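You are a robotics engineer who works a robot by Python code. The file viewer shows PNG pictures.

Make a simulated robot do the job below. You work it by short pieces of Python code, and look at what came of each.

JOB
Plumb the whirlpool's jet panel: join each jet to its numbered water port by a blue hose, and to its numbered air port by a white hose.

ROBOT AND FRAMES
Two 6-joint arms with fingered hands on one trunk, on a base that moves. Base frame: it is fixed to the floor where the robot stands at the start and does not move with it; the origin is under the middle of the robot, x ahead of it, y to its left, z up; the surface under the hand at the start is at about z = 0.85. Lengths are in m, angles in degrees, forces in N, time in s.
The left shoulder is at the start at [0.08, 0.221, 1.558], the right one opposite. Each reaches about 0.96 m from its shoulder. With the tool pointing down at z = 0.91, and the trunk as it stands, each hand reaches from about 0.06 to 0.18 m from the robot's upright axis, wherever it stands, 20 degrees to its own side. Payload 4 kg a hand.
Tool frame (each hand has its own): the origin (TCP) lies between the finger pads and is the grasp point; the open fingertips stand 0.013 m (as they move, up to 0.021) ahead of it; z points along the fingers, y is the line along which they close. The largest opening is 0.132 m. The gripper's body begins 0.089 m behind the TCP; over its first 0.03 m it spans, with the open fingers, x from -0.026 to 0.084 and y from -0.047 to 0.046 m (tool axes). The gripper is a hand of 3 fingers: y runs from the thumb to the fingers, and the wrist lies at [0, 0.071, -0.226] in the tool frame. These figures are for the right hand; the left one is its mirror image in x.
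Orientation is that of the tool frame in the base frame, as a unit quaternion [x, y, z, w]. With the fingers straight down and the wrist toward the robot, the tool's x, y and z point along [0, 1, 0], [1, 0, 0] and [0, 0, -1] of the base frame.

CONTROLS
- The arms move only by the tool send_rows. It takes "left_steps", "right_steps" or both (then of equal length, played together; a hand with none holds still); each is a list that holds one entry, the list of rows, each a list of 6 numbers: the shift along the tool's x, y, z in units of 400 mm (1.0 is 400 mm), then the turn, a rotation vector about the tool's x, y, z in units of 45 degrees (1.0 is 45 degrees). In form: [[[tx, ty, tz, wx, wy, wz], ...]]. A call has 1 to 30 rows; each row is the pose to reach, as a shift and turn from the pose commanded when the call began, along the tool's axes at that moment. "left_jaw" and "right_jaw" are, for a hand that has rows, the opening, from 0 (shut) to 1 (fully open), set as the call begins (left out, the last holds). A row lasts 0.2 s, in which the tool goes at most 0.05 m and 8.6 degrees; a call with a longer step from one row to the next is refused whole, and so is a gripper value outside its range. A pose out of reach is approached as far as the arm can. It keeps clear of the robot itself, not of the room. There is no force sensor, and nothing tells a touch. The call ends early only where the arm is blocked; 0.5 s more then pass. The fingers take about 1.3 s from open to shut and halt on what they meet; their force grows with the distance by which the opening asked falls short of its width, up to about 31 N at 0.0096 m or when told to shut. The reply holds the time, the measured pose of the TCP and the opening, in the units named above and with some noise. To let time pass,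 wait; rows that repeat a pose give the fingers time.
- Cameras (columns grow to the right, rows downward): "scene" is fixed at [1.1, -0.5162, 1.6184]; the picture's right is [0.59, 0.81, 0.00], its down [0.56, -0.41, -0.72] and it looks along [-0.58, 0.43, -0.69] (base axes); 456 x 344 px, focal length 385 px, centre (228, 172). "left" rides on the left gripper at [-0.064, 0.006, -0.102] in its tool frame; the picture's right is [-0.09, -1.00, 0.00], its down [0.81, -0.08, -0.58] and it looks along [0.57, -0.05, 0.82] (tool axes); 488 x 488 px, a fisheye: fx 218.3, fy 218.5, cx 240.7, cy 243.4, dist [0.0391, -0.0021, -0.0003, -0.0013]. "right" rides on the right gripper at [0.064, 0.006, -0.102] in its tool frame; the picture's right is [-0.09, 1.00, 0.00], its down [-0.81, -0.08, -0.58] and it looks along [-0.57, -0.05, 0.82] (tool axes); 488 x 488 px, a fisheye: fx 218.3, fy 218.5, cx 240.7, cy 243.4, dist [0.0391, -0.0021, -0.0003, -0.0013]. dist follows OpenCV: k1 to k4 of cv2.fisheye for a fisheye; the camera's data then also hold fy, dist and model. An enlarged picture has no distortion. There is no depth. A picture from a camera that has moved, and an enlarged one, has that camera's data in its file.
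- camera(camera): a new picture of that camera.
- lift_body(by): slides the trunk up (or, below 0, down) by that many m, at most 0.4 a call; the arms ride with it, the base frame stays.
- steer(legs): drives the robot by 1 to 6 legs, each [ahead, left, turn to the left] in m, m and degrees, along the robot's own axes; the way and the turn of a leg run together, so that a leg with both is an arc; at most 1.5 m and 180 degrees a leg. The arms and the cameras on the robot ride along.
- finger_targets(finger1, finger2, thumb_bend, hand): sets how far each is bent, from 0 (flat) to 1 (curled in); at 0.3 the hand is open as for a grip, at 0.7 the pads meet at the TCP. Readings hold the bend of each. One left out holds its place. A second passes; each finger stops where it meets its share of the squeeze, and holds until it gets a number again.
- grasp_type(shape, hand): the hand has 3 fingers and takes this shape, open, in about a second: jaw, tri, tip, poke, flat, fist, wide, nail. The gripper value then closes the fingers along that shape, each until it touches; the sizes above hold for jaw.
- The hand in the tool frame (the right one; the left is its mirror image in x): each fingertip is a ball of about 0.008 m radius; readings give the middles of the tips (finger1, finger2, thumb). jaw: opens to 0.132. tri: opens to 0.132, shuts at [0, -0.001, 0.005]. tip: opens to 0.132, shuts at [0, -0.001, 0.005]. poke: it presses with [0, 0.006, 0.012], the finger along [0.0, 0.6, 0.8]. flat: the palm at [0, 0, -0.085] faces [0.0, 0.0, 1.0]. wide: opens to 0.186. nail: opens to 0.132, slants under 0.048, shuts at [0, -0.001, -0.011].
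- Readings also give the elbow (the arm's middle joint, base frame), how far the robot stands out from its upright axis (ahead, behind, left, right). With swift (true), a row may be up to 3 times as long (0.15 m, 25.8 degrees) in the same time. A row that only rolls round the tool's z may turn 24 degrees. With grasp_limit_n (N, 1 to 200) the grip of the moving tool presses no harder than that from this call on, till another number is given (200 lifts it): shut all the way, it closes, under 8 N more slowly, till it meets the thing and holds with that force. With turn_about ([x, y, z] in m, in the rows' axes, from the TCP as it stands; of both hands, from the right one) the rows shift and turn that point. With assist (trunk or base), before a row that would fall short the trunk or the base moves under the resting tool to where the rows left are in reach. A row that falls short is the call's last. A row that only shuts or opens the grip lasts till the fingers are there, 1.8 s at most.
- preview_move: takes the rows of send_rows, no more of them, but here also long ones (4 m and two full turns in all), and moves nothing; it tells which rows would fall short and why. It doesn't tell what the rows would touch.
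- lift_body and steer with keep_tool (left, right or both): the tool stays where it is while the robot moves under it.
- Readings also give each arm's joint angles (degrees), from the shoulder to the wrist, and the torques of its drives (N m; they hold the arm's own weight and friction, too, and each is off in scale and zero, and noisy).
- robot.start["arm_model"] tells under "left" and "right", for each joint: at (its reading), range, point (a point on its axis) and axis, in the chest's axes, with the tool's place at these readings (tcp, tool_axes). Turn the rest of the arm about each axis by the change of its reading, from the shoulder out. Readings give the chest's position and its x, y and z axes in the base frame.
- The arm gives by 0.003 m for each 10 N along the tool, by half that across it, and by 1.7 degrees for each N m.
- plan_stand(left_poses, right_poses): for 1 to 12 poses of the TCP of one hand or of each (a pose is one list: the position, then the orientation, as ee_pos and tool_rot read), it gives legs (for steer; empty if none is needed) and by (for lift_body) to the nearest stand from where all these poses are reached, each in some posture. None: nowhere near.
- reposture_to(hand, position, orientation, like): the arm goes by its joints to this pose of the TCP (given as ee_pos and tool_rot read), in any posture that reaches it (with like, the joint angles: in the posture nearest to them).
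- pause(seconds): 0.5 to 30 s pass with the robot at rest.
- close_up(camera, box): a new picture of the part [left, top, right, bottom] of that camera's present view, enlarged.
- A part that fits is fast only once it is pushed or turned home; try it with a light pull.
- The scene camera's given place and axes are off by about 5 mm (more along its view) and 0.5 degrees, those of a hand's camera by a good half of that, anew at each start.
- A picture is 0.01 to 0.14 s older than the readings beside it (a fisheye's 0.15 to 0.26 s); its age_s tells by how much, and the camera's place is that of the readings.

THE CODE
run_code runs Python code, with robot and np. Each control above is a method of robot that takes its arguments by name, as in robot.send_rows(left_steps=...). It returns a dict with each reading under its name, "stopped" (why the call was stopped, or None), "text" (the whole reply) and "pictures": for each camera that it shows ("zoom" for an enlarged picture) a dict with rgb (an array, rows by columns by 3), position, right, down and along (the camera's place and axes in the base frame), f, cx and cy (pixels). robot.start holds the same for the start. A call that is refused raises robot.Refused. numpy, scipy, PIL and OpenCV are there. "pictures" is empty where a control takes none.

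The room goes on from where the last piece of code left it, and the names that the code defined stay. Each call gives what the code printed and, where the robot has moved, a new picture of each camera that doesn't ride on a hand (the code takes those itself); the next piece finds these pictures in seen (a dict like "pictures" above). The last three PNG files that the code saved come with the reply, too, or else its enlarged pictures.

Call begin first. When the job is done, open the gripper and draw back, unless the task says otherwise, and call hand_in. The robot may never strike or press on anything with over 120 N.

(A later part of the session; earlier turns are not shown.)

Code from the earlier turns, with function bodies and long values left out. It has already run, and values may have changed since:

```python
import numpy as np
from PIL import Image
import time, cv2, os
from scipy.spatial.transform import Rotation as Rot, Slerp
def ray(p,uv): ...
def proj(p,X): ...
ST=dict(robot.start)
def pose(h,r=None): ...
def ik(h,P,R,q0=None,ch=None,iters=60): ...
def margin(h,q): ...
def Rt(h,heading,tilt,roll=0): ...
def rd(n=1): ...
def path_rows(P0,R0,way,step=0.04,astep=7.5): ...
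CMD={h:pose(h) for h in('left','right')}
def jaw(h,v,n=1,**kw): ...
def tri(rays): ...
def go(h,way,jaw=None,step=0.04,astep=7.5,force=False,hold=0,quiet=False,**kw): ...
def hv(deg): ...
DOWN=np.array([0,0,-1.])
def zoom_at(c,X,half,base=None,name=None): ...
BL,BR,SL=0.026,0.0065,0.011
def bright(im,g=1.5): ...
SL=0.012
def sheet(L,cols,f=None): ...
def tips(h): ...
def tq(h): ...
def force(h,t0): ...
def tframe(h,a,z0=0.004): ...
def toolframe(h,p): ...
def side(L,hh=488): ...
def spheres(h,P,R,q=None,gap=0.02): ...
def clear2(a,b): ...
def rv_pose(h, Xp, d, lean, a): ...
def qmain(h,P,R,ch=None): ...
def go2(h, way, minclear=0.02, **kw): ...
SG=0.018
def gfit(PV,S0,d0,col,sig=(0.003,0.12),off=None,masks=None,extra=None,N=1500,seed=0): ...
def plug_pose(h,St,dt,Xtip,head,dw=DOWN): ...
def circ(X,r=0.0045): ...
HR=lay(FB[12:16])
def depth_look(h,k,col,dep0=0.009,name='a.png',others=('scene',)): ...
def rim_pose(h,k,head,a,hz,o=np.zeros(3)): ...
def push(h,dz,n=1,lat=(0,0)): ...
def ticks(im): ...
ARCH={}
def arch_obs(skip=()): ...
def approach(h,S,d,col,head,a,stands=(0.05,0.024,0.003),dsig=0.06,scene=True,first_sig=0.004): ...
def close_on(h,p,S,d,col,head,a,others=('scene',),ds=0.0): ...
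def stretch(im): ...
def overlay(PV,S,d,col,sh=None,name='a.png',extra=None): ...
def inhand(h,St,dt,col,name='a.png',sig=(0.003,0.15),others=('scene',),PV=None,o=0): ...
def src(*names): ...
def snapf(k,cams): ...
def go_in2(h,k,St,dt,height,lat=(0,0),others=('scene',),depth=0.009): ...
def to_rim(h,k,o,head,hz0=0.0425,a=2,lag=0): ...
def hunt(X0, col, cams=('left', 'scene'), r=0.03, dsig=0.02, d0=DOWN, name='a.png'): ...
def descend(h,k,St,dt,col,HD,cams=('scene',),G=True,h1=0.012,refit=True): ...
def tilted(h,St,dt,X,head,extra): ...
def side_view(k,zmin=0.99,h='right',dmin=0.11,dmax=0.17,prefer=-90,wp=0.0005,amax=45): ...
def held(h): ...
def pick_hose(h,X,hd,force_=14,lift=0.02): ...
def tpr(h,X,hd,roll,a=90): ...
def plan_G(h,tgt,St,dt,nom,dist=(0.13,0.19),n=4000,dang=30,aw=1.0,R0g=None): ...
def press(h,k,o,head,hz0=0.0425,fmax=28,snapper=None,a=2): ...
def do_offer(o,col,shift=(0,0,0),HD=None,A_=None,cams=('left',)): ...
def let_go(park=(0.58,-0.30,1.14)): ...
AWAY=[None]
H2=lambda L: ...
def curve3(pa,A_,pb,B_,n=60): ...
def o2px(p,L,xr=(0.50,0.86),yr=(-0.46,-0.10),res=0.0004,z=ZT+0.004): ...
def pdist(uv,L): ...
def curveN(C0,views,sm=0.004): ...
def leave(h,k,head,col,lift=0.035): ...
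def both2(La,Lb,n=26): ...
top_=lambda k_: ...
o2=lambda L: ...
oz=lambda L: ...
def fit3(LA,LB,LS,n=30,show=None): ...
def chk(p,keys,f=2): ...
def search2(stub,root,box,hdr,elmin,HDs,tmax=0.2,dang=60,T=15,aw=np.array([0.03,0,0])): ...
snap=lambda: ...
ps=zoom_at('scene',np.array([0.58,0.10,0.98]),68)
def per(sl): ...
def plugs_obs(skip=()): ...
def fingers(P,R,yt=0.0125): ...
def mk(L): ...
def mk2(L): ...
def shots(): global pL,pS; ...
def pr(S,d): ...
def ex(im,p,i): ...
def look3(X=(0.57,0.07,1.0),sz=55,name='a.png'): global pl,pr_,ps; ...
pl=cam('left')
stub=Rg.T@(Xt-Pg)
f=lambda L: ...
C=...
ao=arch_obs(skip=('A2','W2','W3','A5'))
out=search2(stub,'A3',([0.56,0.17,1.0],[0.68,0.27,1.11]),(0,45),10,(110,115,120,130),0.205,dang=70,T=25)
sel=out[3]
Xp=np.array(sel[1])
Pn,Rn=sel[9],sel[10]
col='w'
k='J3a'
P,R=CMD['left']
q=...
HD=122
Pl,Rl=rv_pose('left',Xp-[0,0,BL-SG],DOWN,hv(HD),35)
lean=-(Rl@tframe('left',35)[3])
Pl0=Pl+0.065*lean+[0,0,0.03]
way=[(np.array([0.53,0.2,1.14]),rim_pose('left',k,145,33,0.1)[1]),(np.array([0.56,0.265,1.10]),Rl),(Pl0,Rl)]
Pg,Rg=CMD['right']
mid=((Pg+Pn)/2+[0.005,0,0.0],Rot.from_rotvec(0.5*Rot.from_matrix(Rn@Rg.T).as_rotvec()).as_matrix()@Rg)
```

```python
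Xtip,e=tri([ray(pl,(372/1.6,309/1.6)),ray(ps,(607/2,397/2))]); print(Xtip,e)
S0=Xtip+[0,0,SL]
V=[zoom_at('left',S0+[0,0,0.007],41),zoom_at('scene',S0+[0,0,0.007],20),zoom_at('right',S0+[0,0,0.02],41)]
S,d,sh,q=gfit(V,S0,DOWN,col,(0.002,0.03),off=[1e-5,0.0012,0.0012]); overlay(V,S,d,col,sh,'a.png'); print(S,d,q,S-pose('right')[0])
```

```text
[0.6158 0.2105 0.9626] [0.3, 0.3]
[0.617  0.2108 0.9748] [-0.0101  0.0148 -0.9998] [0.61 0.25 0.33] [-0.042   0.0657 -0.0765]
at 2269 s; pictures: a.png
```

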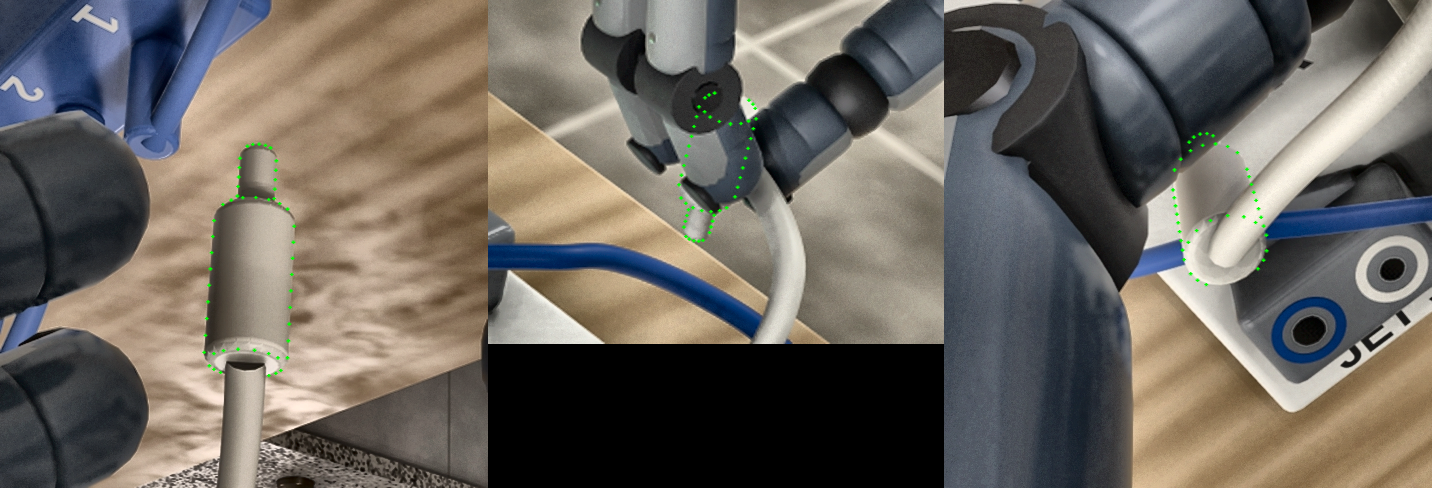

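```python
jaw('left',0.25,n=2)
S,d,p=approach('left',S,d,col,HD,35,stands=(0.035,0.016,0.003),dsig=0.02,scene=False,first_sig=0.002)
```

```text
0.035 [0.6173 0.2099 0.9755] [-0.01  0.02 -1.  ] moved [ 0.3 -0.9  0.7] [0.68]
0.016 [0.6178 0.2098 0.9764] [-0.01  0.02 -1.  ] moved [ 0.5 -0.1  0.9] [0.7  0.68]
0.003 [0.6182 0.2107 0.9749] [-0.01  0.02 -1.  ] moved [ 0.4  0.9 -1.5] [0.71 0.7 ]
in tool (array([0.0026, 0.0038, 0.0049]), array([-0.5755, -0.004 ,  0.8178]))
at 2275 s; pictures: scene, a.png
```

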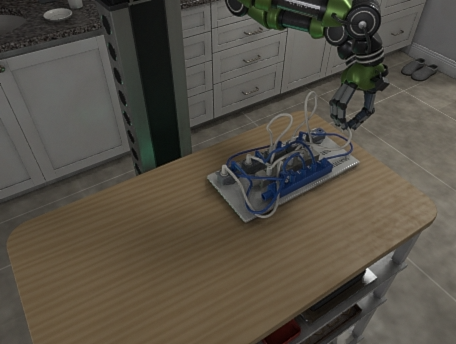

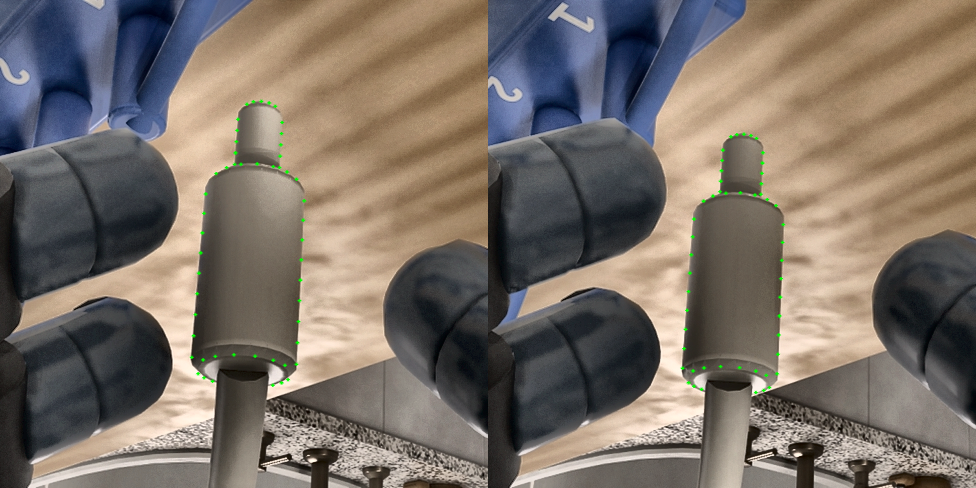

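```python
St,dt,PV=close_on('left',p,S,d,col,HD,35,others=('right',),ds=0)
```

```text
[[-0.012, 0.0105, 0.0052], [0.0119, 0.005, 0.0047], [0.0002, -0.0137, 0.0035]] 0.0039
in hand: shoulder [-7.7 -0.1 17.8] dir [-0.433 -0.048  0.9  ] tip [-12.9  -0.6  28.6] a 26 s 14.5 q [0.61 0.13] sh [array([-0. ,  0.6, -0.1])]
at 2279 s; pictures: scene, a.png
```

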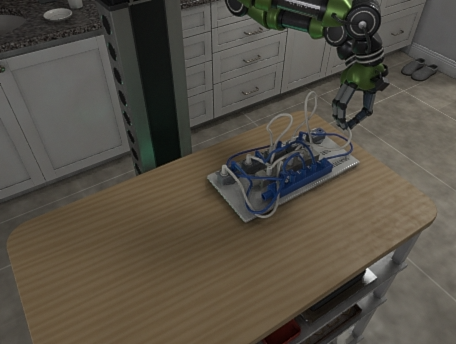

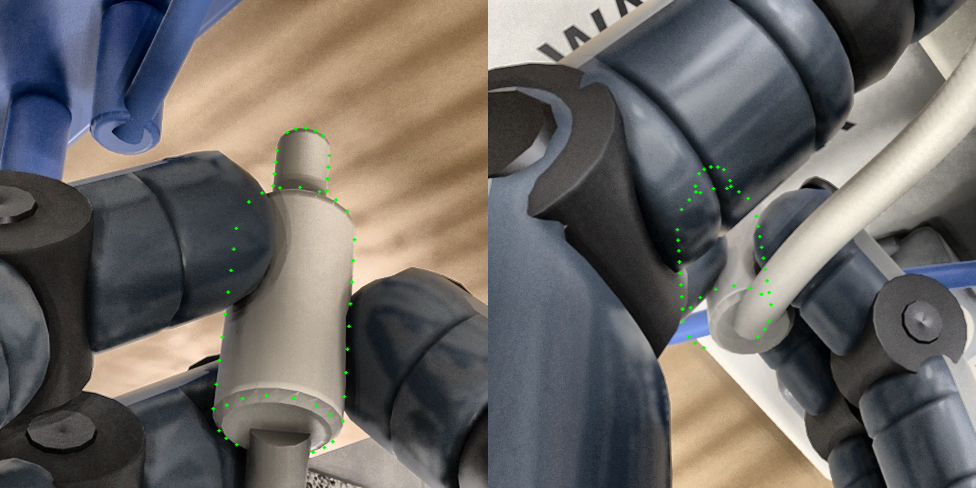

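```python
jaw('right',0.16,n=4); robot.pause(seconds=0.6)
Pg,Rg=CMD['right']; print(Rg[:,2])
go2('right',[(Pg-0.035*Rg[:,2],Rg)],step=0.01,minclear=0.005,quiet=True)
look3((0.6,0.15,1.0),55)
```

```text
[ 0.0944 -0.4387 -0.8937]
at 2283 s; pictures: scene, a.png, b.png
```

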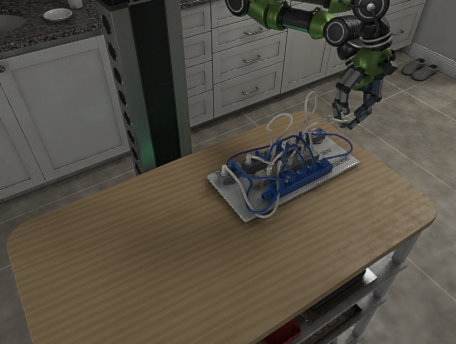

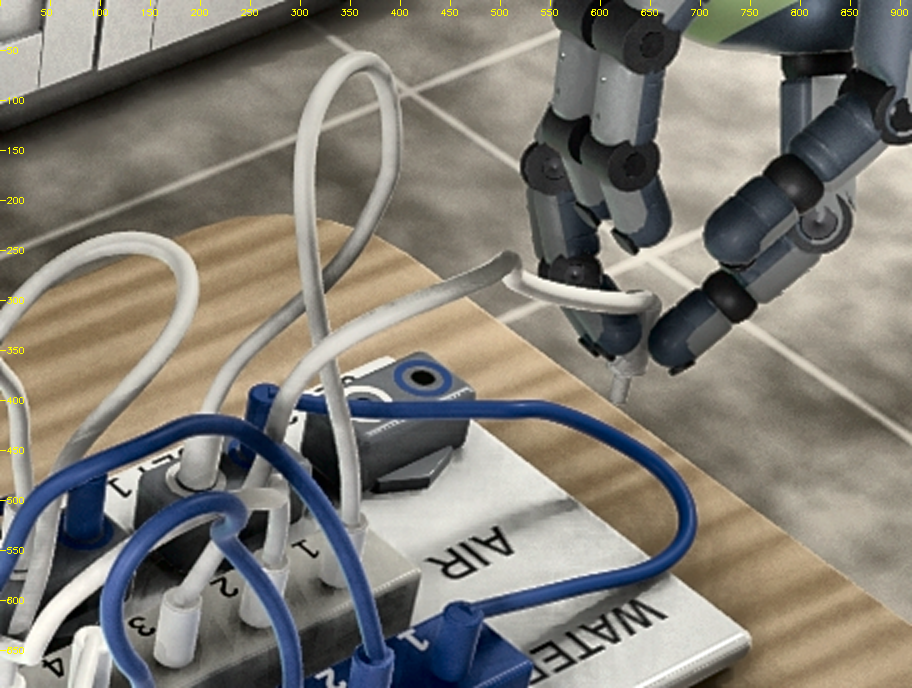

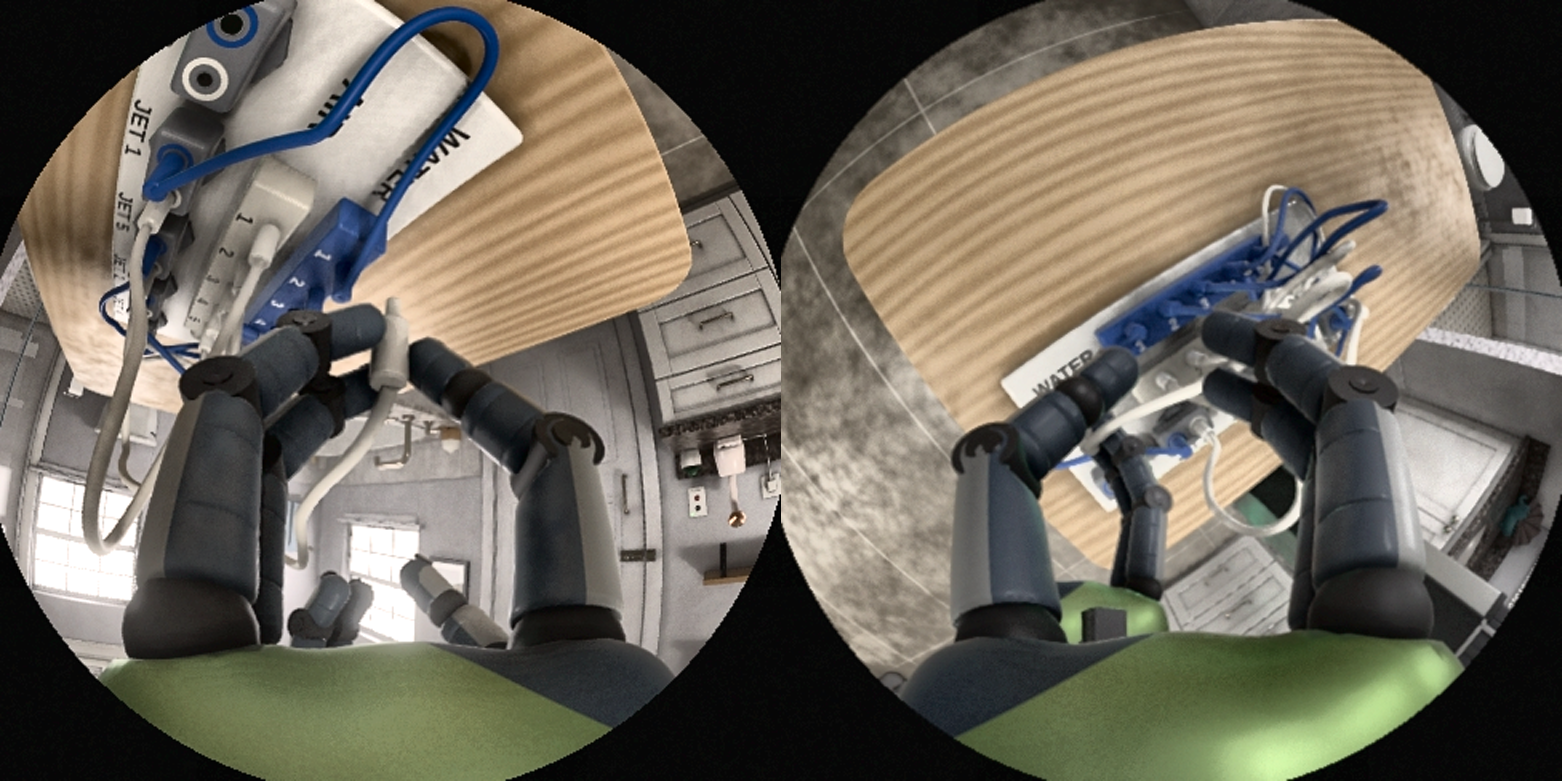

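```python
Pg,Rg=CMD['right']
go2('right',[(Pg+[0,-0.02,0.05],Rg),(np.array([0.64,-0.05,1.17]),Rt('right',-28,-5)),(np.array([0.63,-0.24,1.16]),Rt('right',-30,15))],step=0.03,minclear=0.005,quiet=True)
St,dt,PV=inhand('left',St,dt,col,sig=(0.002,0.1))
HD=116
for hd in (110,113,116,120):
    P,R=plug_pose('left',St,dt,HR[k]+[0,0,0.01],hd); q=qmain('left',P,R); P2,R2=rim_pose('left',k,hd,2,0.035); q2=qmain('left',P2,R2)
    print(hd,margin('left',q) if q is not None else None,margin('left',q2) if q2 is not None else None,clear2(spheres('left',P2,R2,q2,0.016),ao) if q2 is not None else None)
```

```text
in hand: shoulder [-7.3  0.2 18.1] dir [-0.403 -0.027  0.915] tip [-12.1  -0.1  29.1] a 24 s 14.6 q [0.58 0.31] sh [array([-1.9, -1.7,  0.6])]
110 4.911614946890609 20.24633638783405 0.010223796928296901
113 9.69249807420806 24.257175163442128 0.009895847505145921
116 14.653890191481082 28.154875642842967 0.009555312770536038
120 21.502785617464156 33.167141438315525 0.009082873381922627
at 2288 s; pictures: scene, a.png
```

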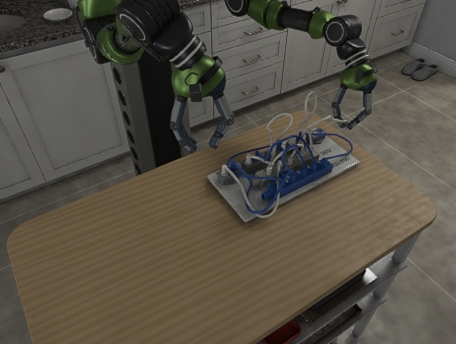

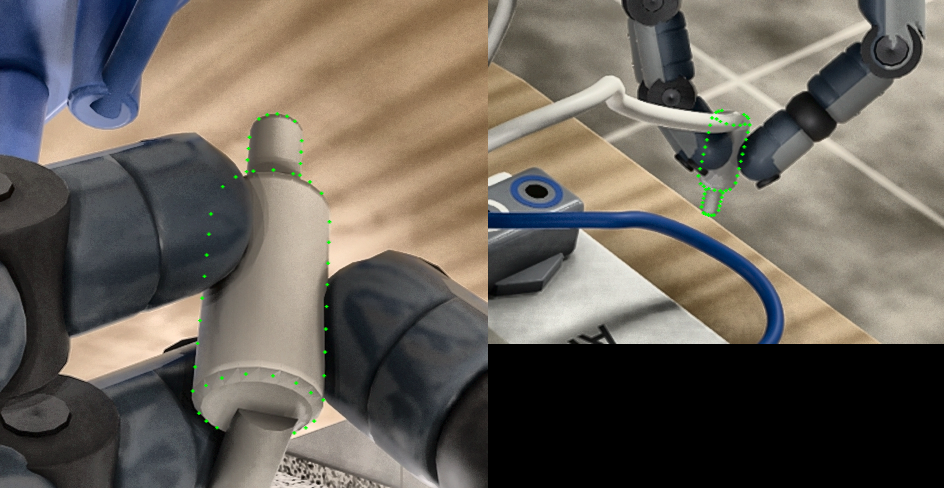

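```python
HD=120
way=[plug_pose('left',St,dt,[0.57,0.225,0.955],HD),plug_pose('left',St,dt,HR[k]+[0.002,0.002,0.035],HD)]
t0=tq('left'); go2('left',way,step=0.012,astep=3,quiet=True); print(force('left',t0))
St,dt,PV=inhand('left',St,dt,col,name='c.png',sig=(0.002,0.1))
look3((0.56,0.16,0.98),55)
```

```text
[ 8.4488 -0.6718 -2.3916]
in hand: shoulder [-6.6  0.1 18.7] dir [-0.368 -0.076  0.927] tip [-11.   -0.8  29.8] a 22 s 15.1 q [0.58 0.4 ] sh [array([-1.4, -0.5,  0.9])]
at 2292 s; pictures: scene, c.png, a.png, b.png
```

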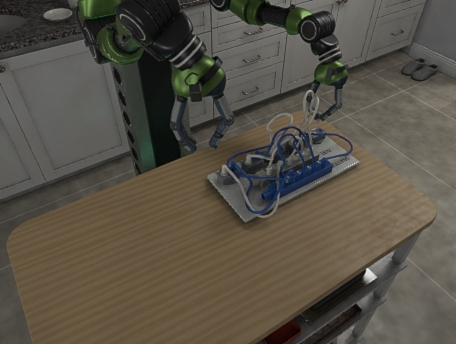

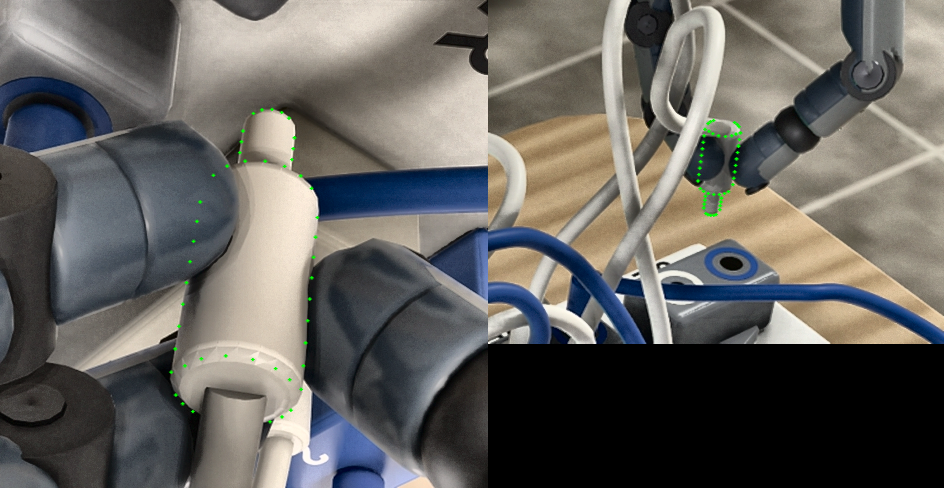

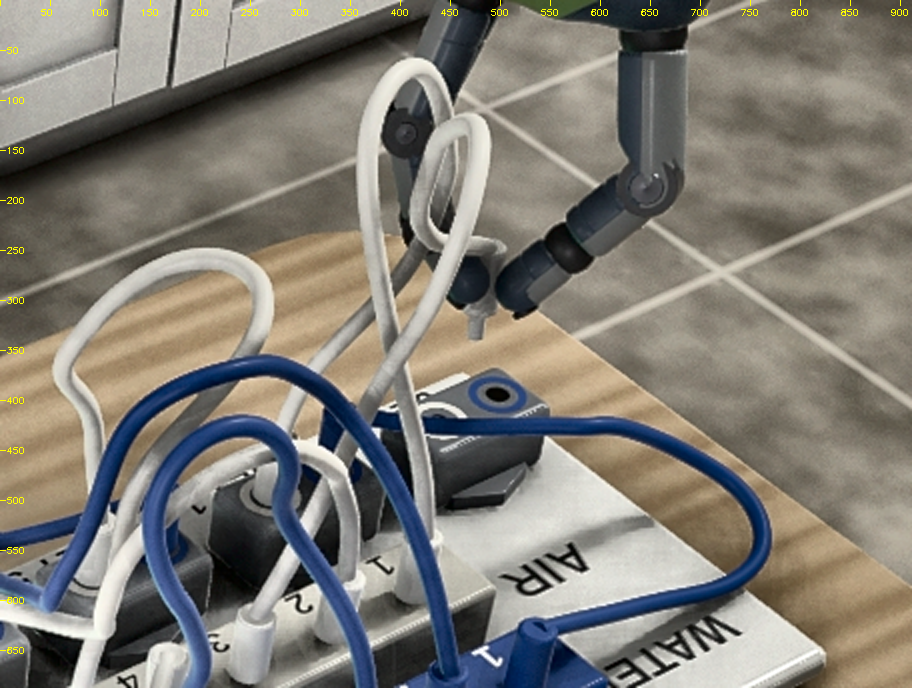

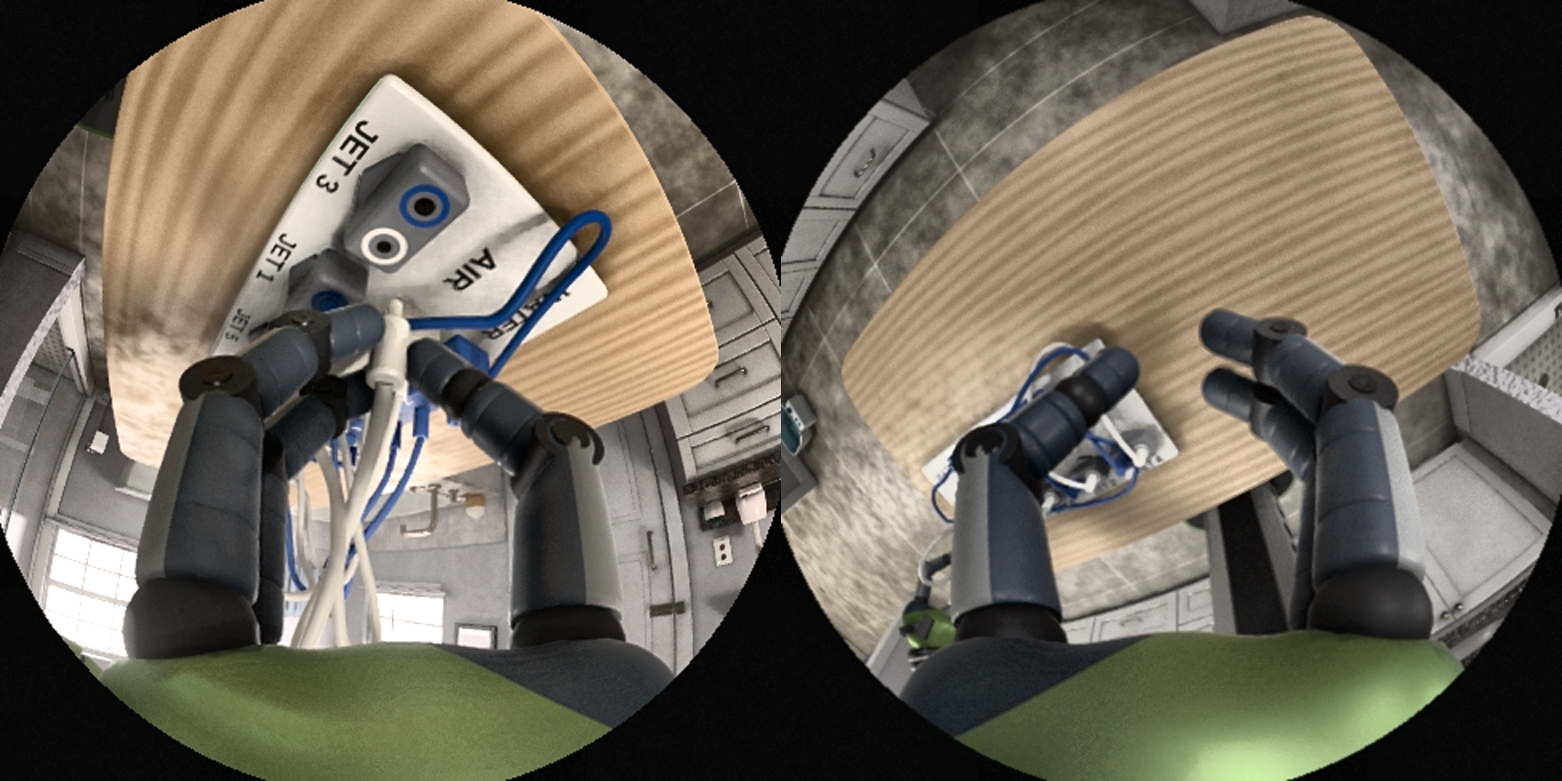

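```python
err,d=descend('left',k,St,dt,col,HD,cams=('scene',),G=False)
```

```text
[('left', [1.8, 0.1, 0.8], 2, True), ('scene', [-0.5, -0.3, 0.1], 1, False)]
tip-hole: kinematic [ 0.6 -0.7 14.7] fitted [ 0.6 -0.2 15.7] tilt [0.5 0.2] [0.5  0.26]
[('left', [1.7, -0.3, 0.8], 1, False), ('scene', [0.0, 0.0, 0.0], 0, False)]
tip-hole: kinematic [0.2 0.5 2.3] fitted [ 1.1 -0.6  1.5] tilt [ 0.8 -0.9] [0.55 0.18]
at 2295 s; pictures: scene, c.png, a.png, b.png
```

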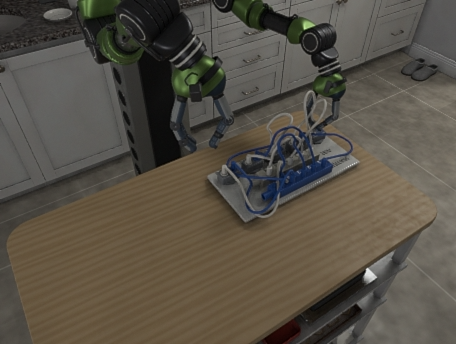

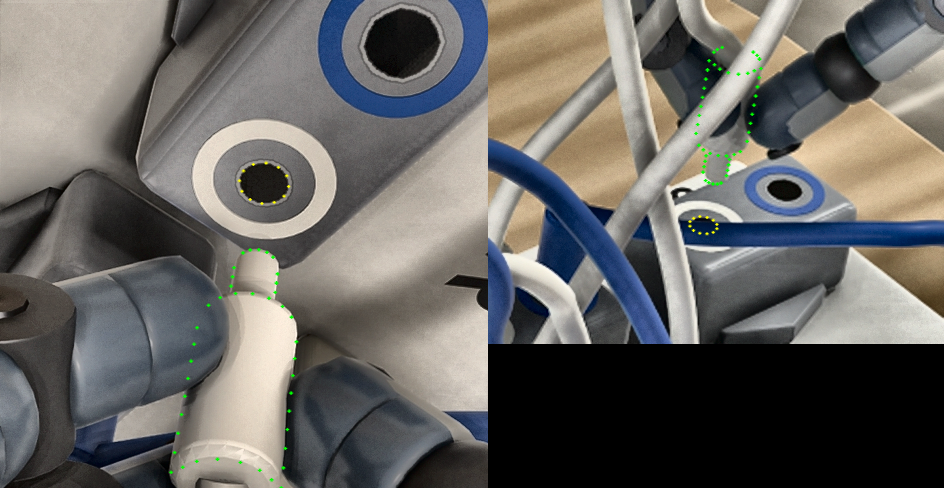

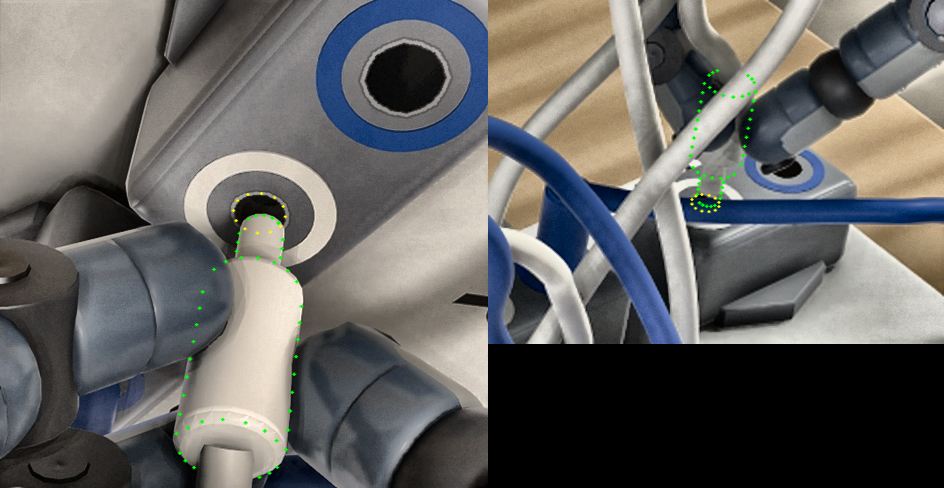

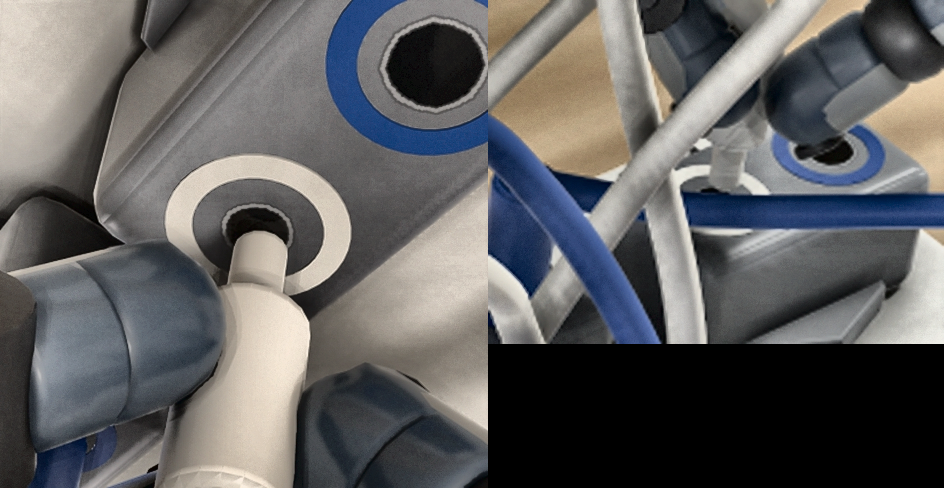

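```python
AXm=go_in2('left',k,St,dt,0.0028,lat=(-0.0004,0.0002))
```

```text
stage1 (cmd, meas, F) [(1.5, 0.5, 4.0), (4.0, 2.5, 4.7), (6.5, 3.4, 8.3), (9.0, 5.3, 6.7)]
axis (measured) [-0.2  0.4  0.5]
at 2300 s; pictures: scene, b.png
```

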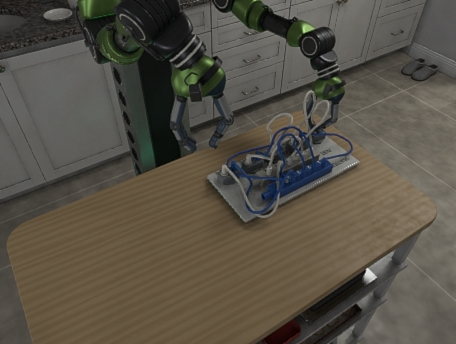

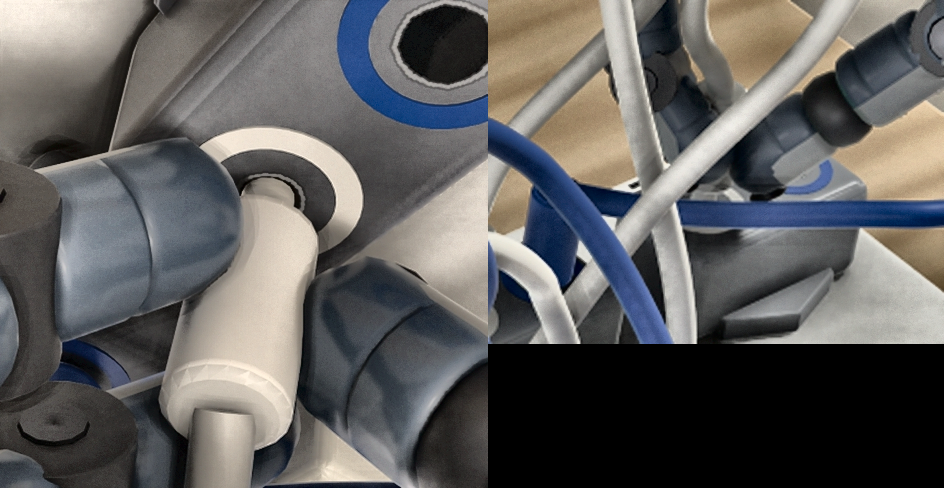

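```python
print((tips('left')-HR[k])*1000)
t0=tq('left'); z0=pose('left')[0][2]
push('left',0.0025); print(force('left',t0),(z0-pose('left')[0][2])*1000)
push('left',0.0015); print(force('left',t0),(z0-pose('left')[0][2])*1000)
S,d,PV=depth_look('left',k,col,dep0=0.007)
```

```text
[[-14.2901   3.8841  14.7888]
 [  4.5273 -10.3977  25.8534]
 [ 10.6448   5.2382  19.5777]]
[-1.4028  0.2707  2.3704] 2.1999999999999797
[-1.8908  0.446   2.9088] 3.0999999999999917
J3a shoulder above face 5.5 mm tilt [ 4.5 -4.8] [0.49 0.27] ['J3w']
at 2301 s; pictures: scene, a.png
```

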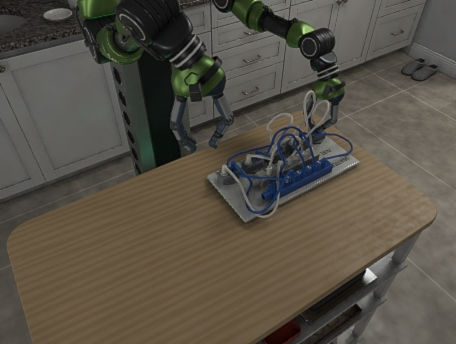

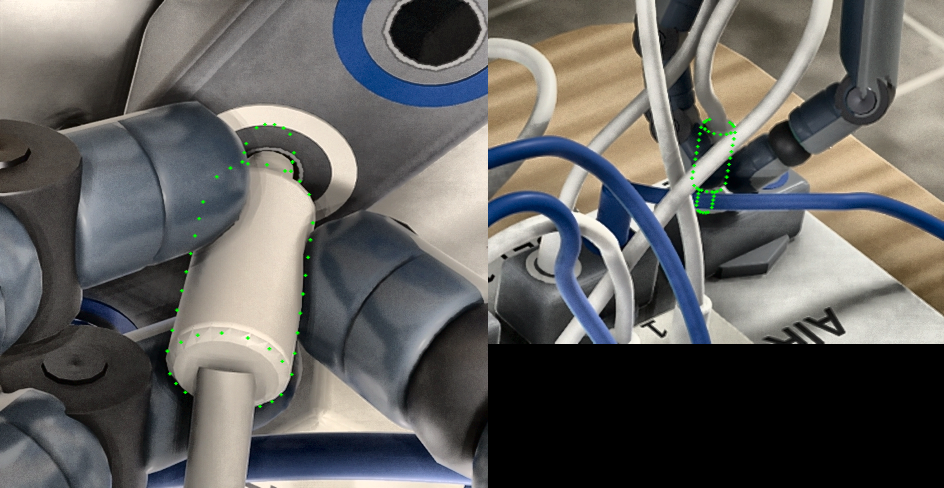

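```python
h='left'; o=np.array([-0.0005,0.0003,0]); sn=snapf(k,('scene',))
push(h,-0.004); jaw(h,0.016/0.132)
P,R=CMD[h]; go(h,(P+[0,0,0.016],R),quiet=True,step=0.008)
lag=(P-pose(h)[0])*[0.7,0.7,0]
to_rim(h,k,o,HD,hz0=0.046,lag=lag)
def axis_view(h='left',hs=(0.0,0.0055,0.0315)):
    robot.pause(seconds=0.6); rd(); pL=zoom_at(h,HR[k]+[0,0,0.02],60); Pc,Rc=toolframe(h,pL)
    im=cv2.resize(stretch(bright(pL['rgb'],1.3)),None,fx=1.5,fy=1.5,interpolation=cv2.INTER_CUBIC)
    X=Pc+Rc@np.array([0,0.005,0.004]); print((X-HR[k])*1000)
    for z in hs:
        for uv in proj(pL,circ(np.r_[X[:2],HR[k][2]+z],0.0065))[::2]: cv2.circle(im,tuple(np.round(uv*1.5+0.25).astype(int)),2,(255,255,0) if z else (255,0,0),-1)
    pS=zoom_at('scene',HR[k]+[0,0,0.02],20)
    Image.fromarray(np.hstack([ticks(im),side([ticks(cv2.resize(stretch(bright(pS['rgb'],1.3)),None,fx=1.5,fy=1.5,interpolation=cv2.INTER_CUBIC))],732)])).save('a.png'); return pL
pL=axis_view()
```

```text
servo [-1.  -1.  -0.3]
[ 0.2576  0.285  47.3143]
at 2308 s; pictures: scene, a.png
```

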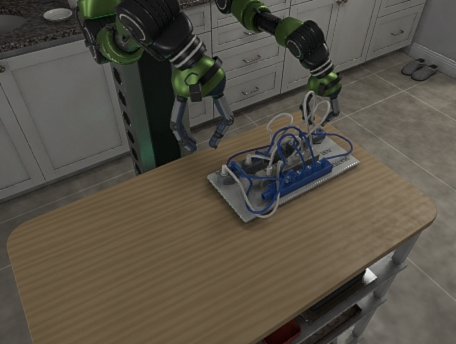

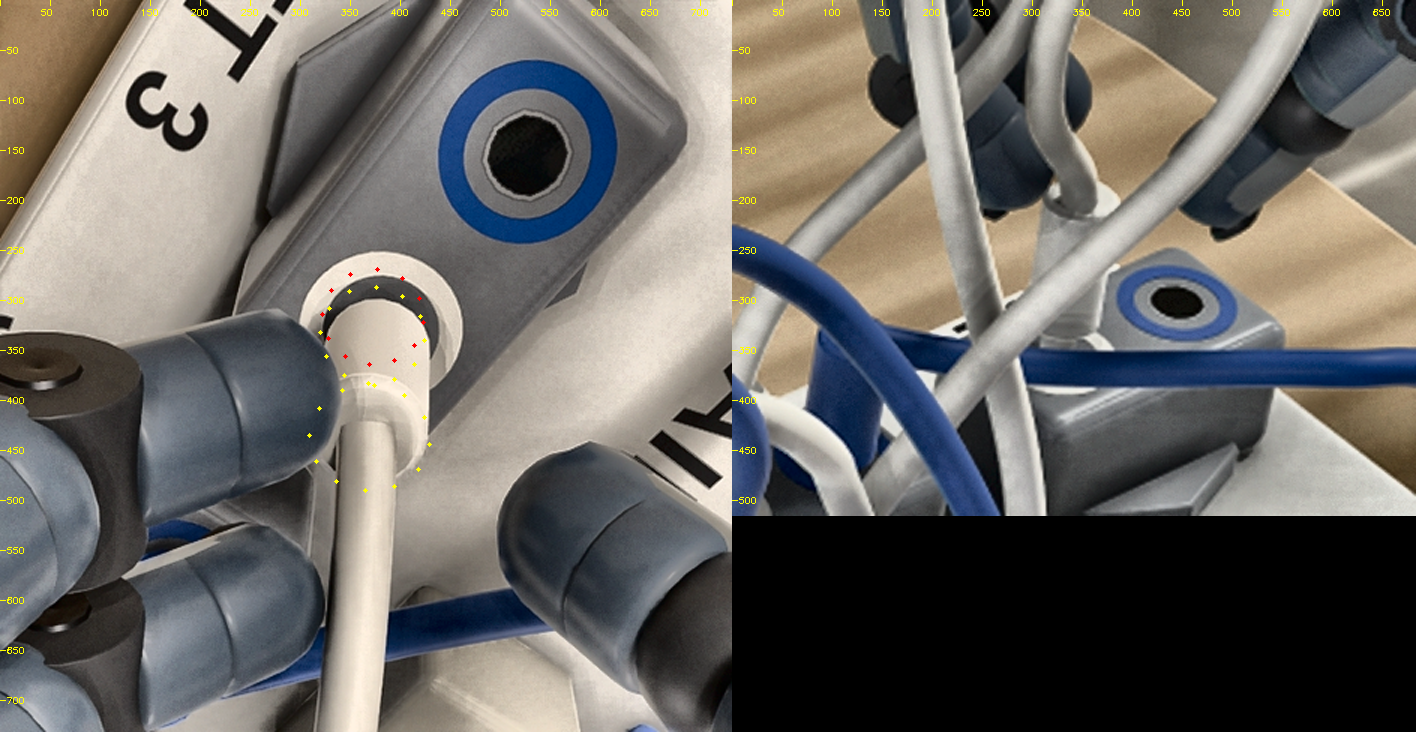

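```python
o=np.array([-0.0002,-0.0003,0])
L=press(h,k,o,HD,hz0=0.046,fmax=30,snapper=sn); Image.fromarray(sheet(L+[sn()],3,0.7)).save('b.png')
pL=axis_view(hs=(0,0.026))
```

```text
press (tips above face, F, x, y) [(41.1, 10.0, -0.7, 0.5), (40.7, 12.0, 1.4, 0.1), (39.5, 14.0, 0.4, -0.9), (38.1, 15.0, -0.1, 1.8), (35.7, 18.0, 1.1, 1.5), (34.0, 17.0, -1.1, -1.1), (29.7, 15.0, 0.3, -1.7), (29.3, 16.0, 1.6, -0.2), (28.1, 18.0, 0.5, -0.3), (26.7, 24.0, 1.1, 0.1)]
[ 0.6857  1.1738 45.9049]
at 2321 s; pictures: scene, b.png, a.png
```

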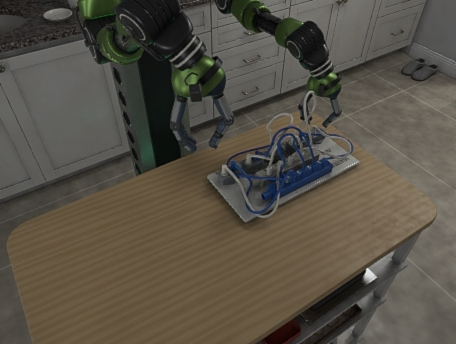

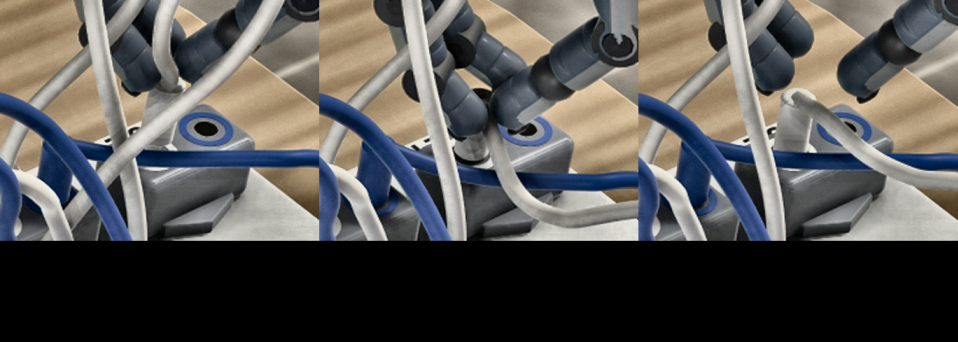

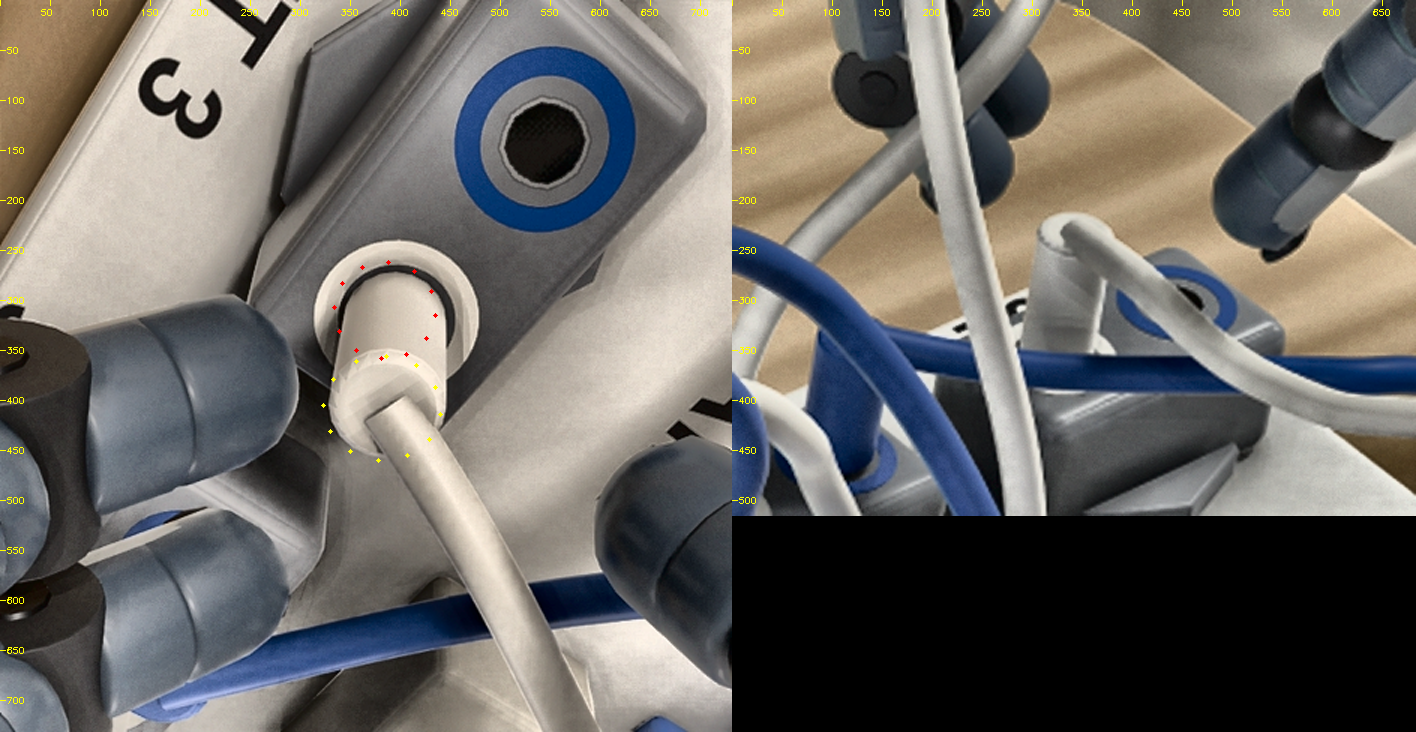

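```python
AWAY[0]=None
S,d,PV=leave('left',k,HD,col)
P,R=CMD['left']
go2('left',[(P+[0,0.02,0.05],rim_pose('left',k,130,15,0.1)[1])],step=0.02,quiet=True)
look3((0.6,0.08,0.96),60,name='c.png')
```

```text
J3a shoulder above face -0.8 mm tilt [ 3.9 -3.2] [0.59 0.31] ['J3w']
at 2324 s; pictures: scene, a.png, c.png, b.png
```

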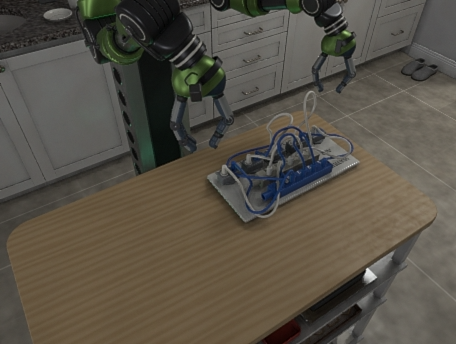

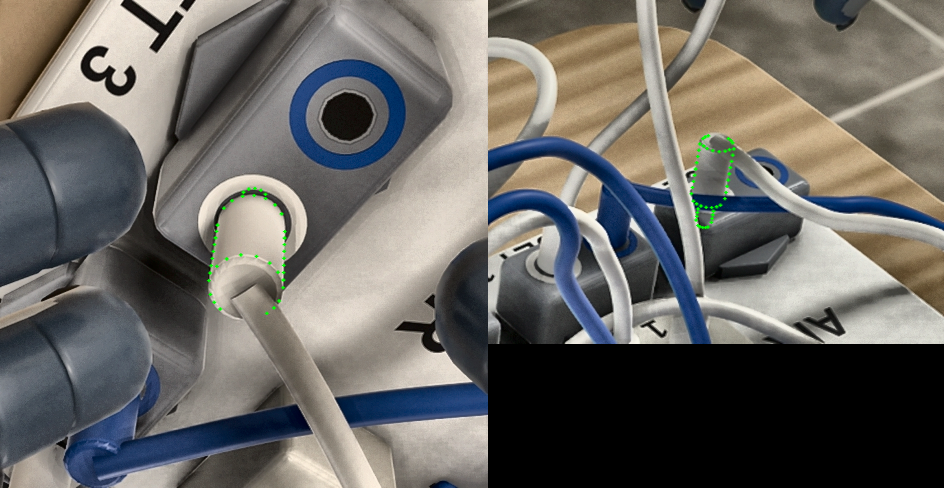

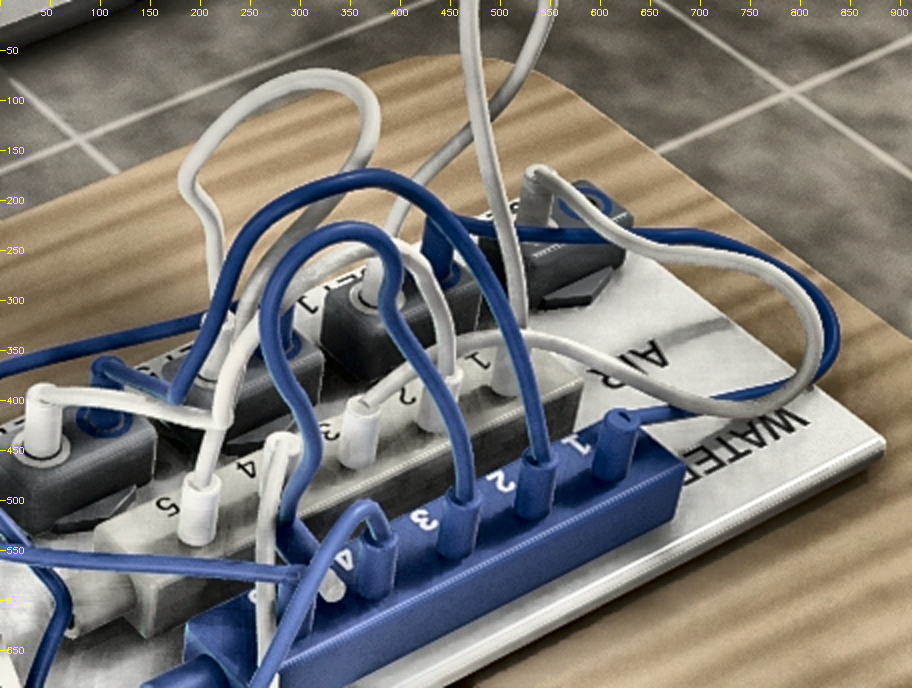

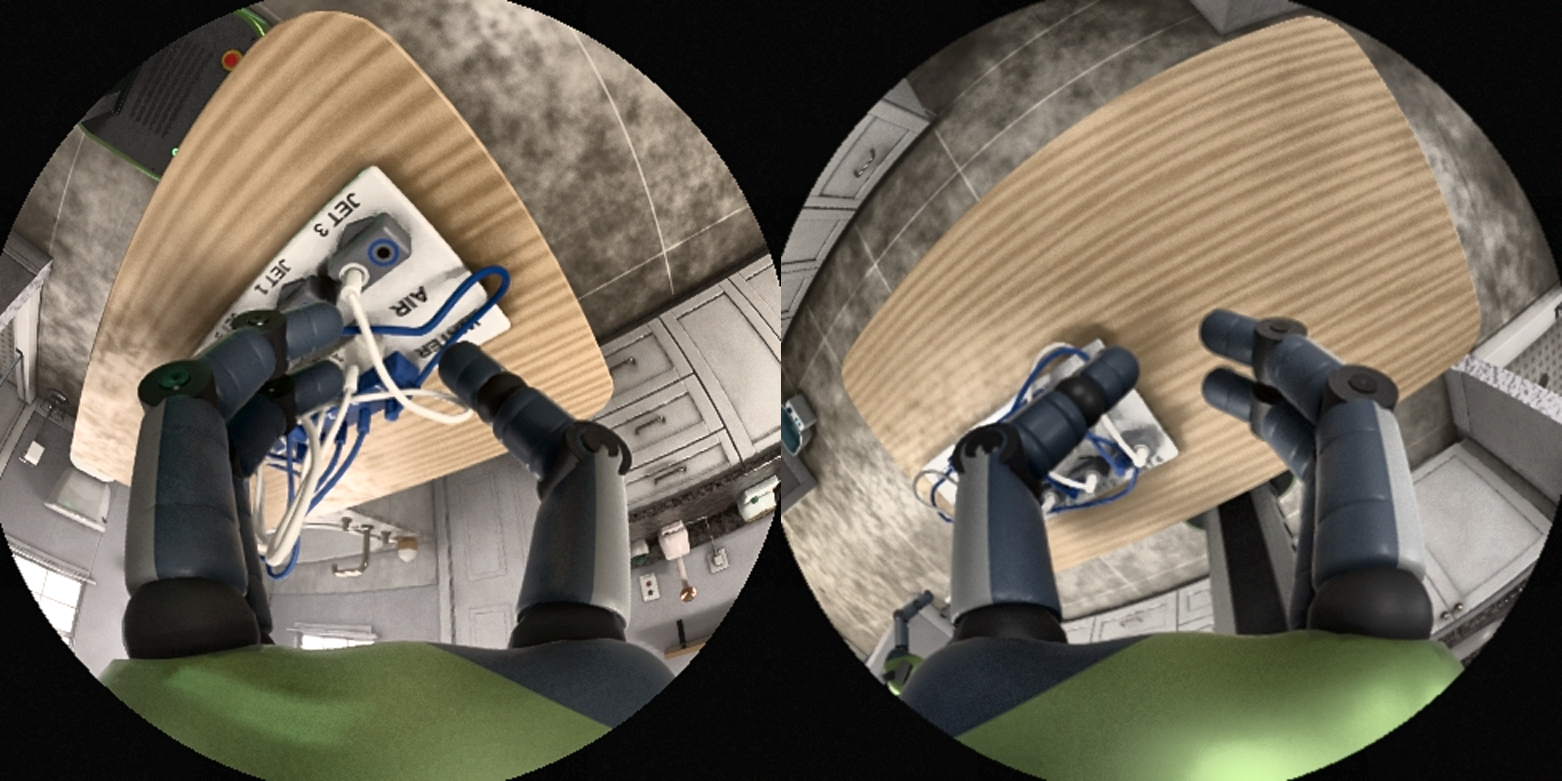

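```python
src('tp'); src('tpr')
Pv,Rv=np.array([0.67,0.08,1.13]),Rt('right',-10,0); q=qmain('right',Pv,Rv); print(q,margin('right',q))
go2('left',[(np.array([0.5,0.27,1.12]),rim_pose('left',k,140,25,0.1)[1])],step=0.03,quiet=True)
go2('right',[(np.array([0.65,-0.08,1.15]),Rt('right',-20,5)),(Pv,Rv)],step=0.03,quiet=True)
robot.pause(seconds=0.6); rd()
Xc=np.array([0.61,0.02,0.98])
ps=zoom_at('scene',Xc,45); pl=zoom_at('right',Xc,85)
big=lambda p:ticks(cv2.resize(stretch(bright(p['rgb'],1.3)),None,fx=2,fy=2,interpolation=cv2.INTER_CUBIC))
Image.fromarray(big(ps)).save('a.png'); Image.fromarray(big(pl)).save('b.png')
```

```text
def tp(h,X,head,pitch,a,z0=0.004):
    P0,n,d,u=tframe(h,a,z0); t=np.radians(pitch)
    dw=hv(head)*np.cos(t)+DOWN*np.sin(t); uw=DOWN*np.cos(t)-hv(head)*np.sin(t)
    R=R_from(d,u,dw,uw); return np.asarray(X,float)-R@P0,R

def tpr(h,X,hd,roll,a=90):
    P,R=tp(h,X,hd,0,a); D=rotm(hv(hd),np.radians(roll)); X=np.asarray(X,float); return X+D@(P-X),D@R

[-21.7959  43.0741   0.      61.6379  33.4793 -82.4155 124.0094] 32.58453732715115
at 2330 s; pictures: scene, a.png, b.png
```

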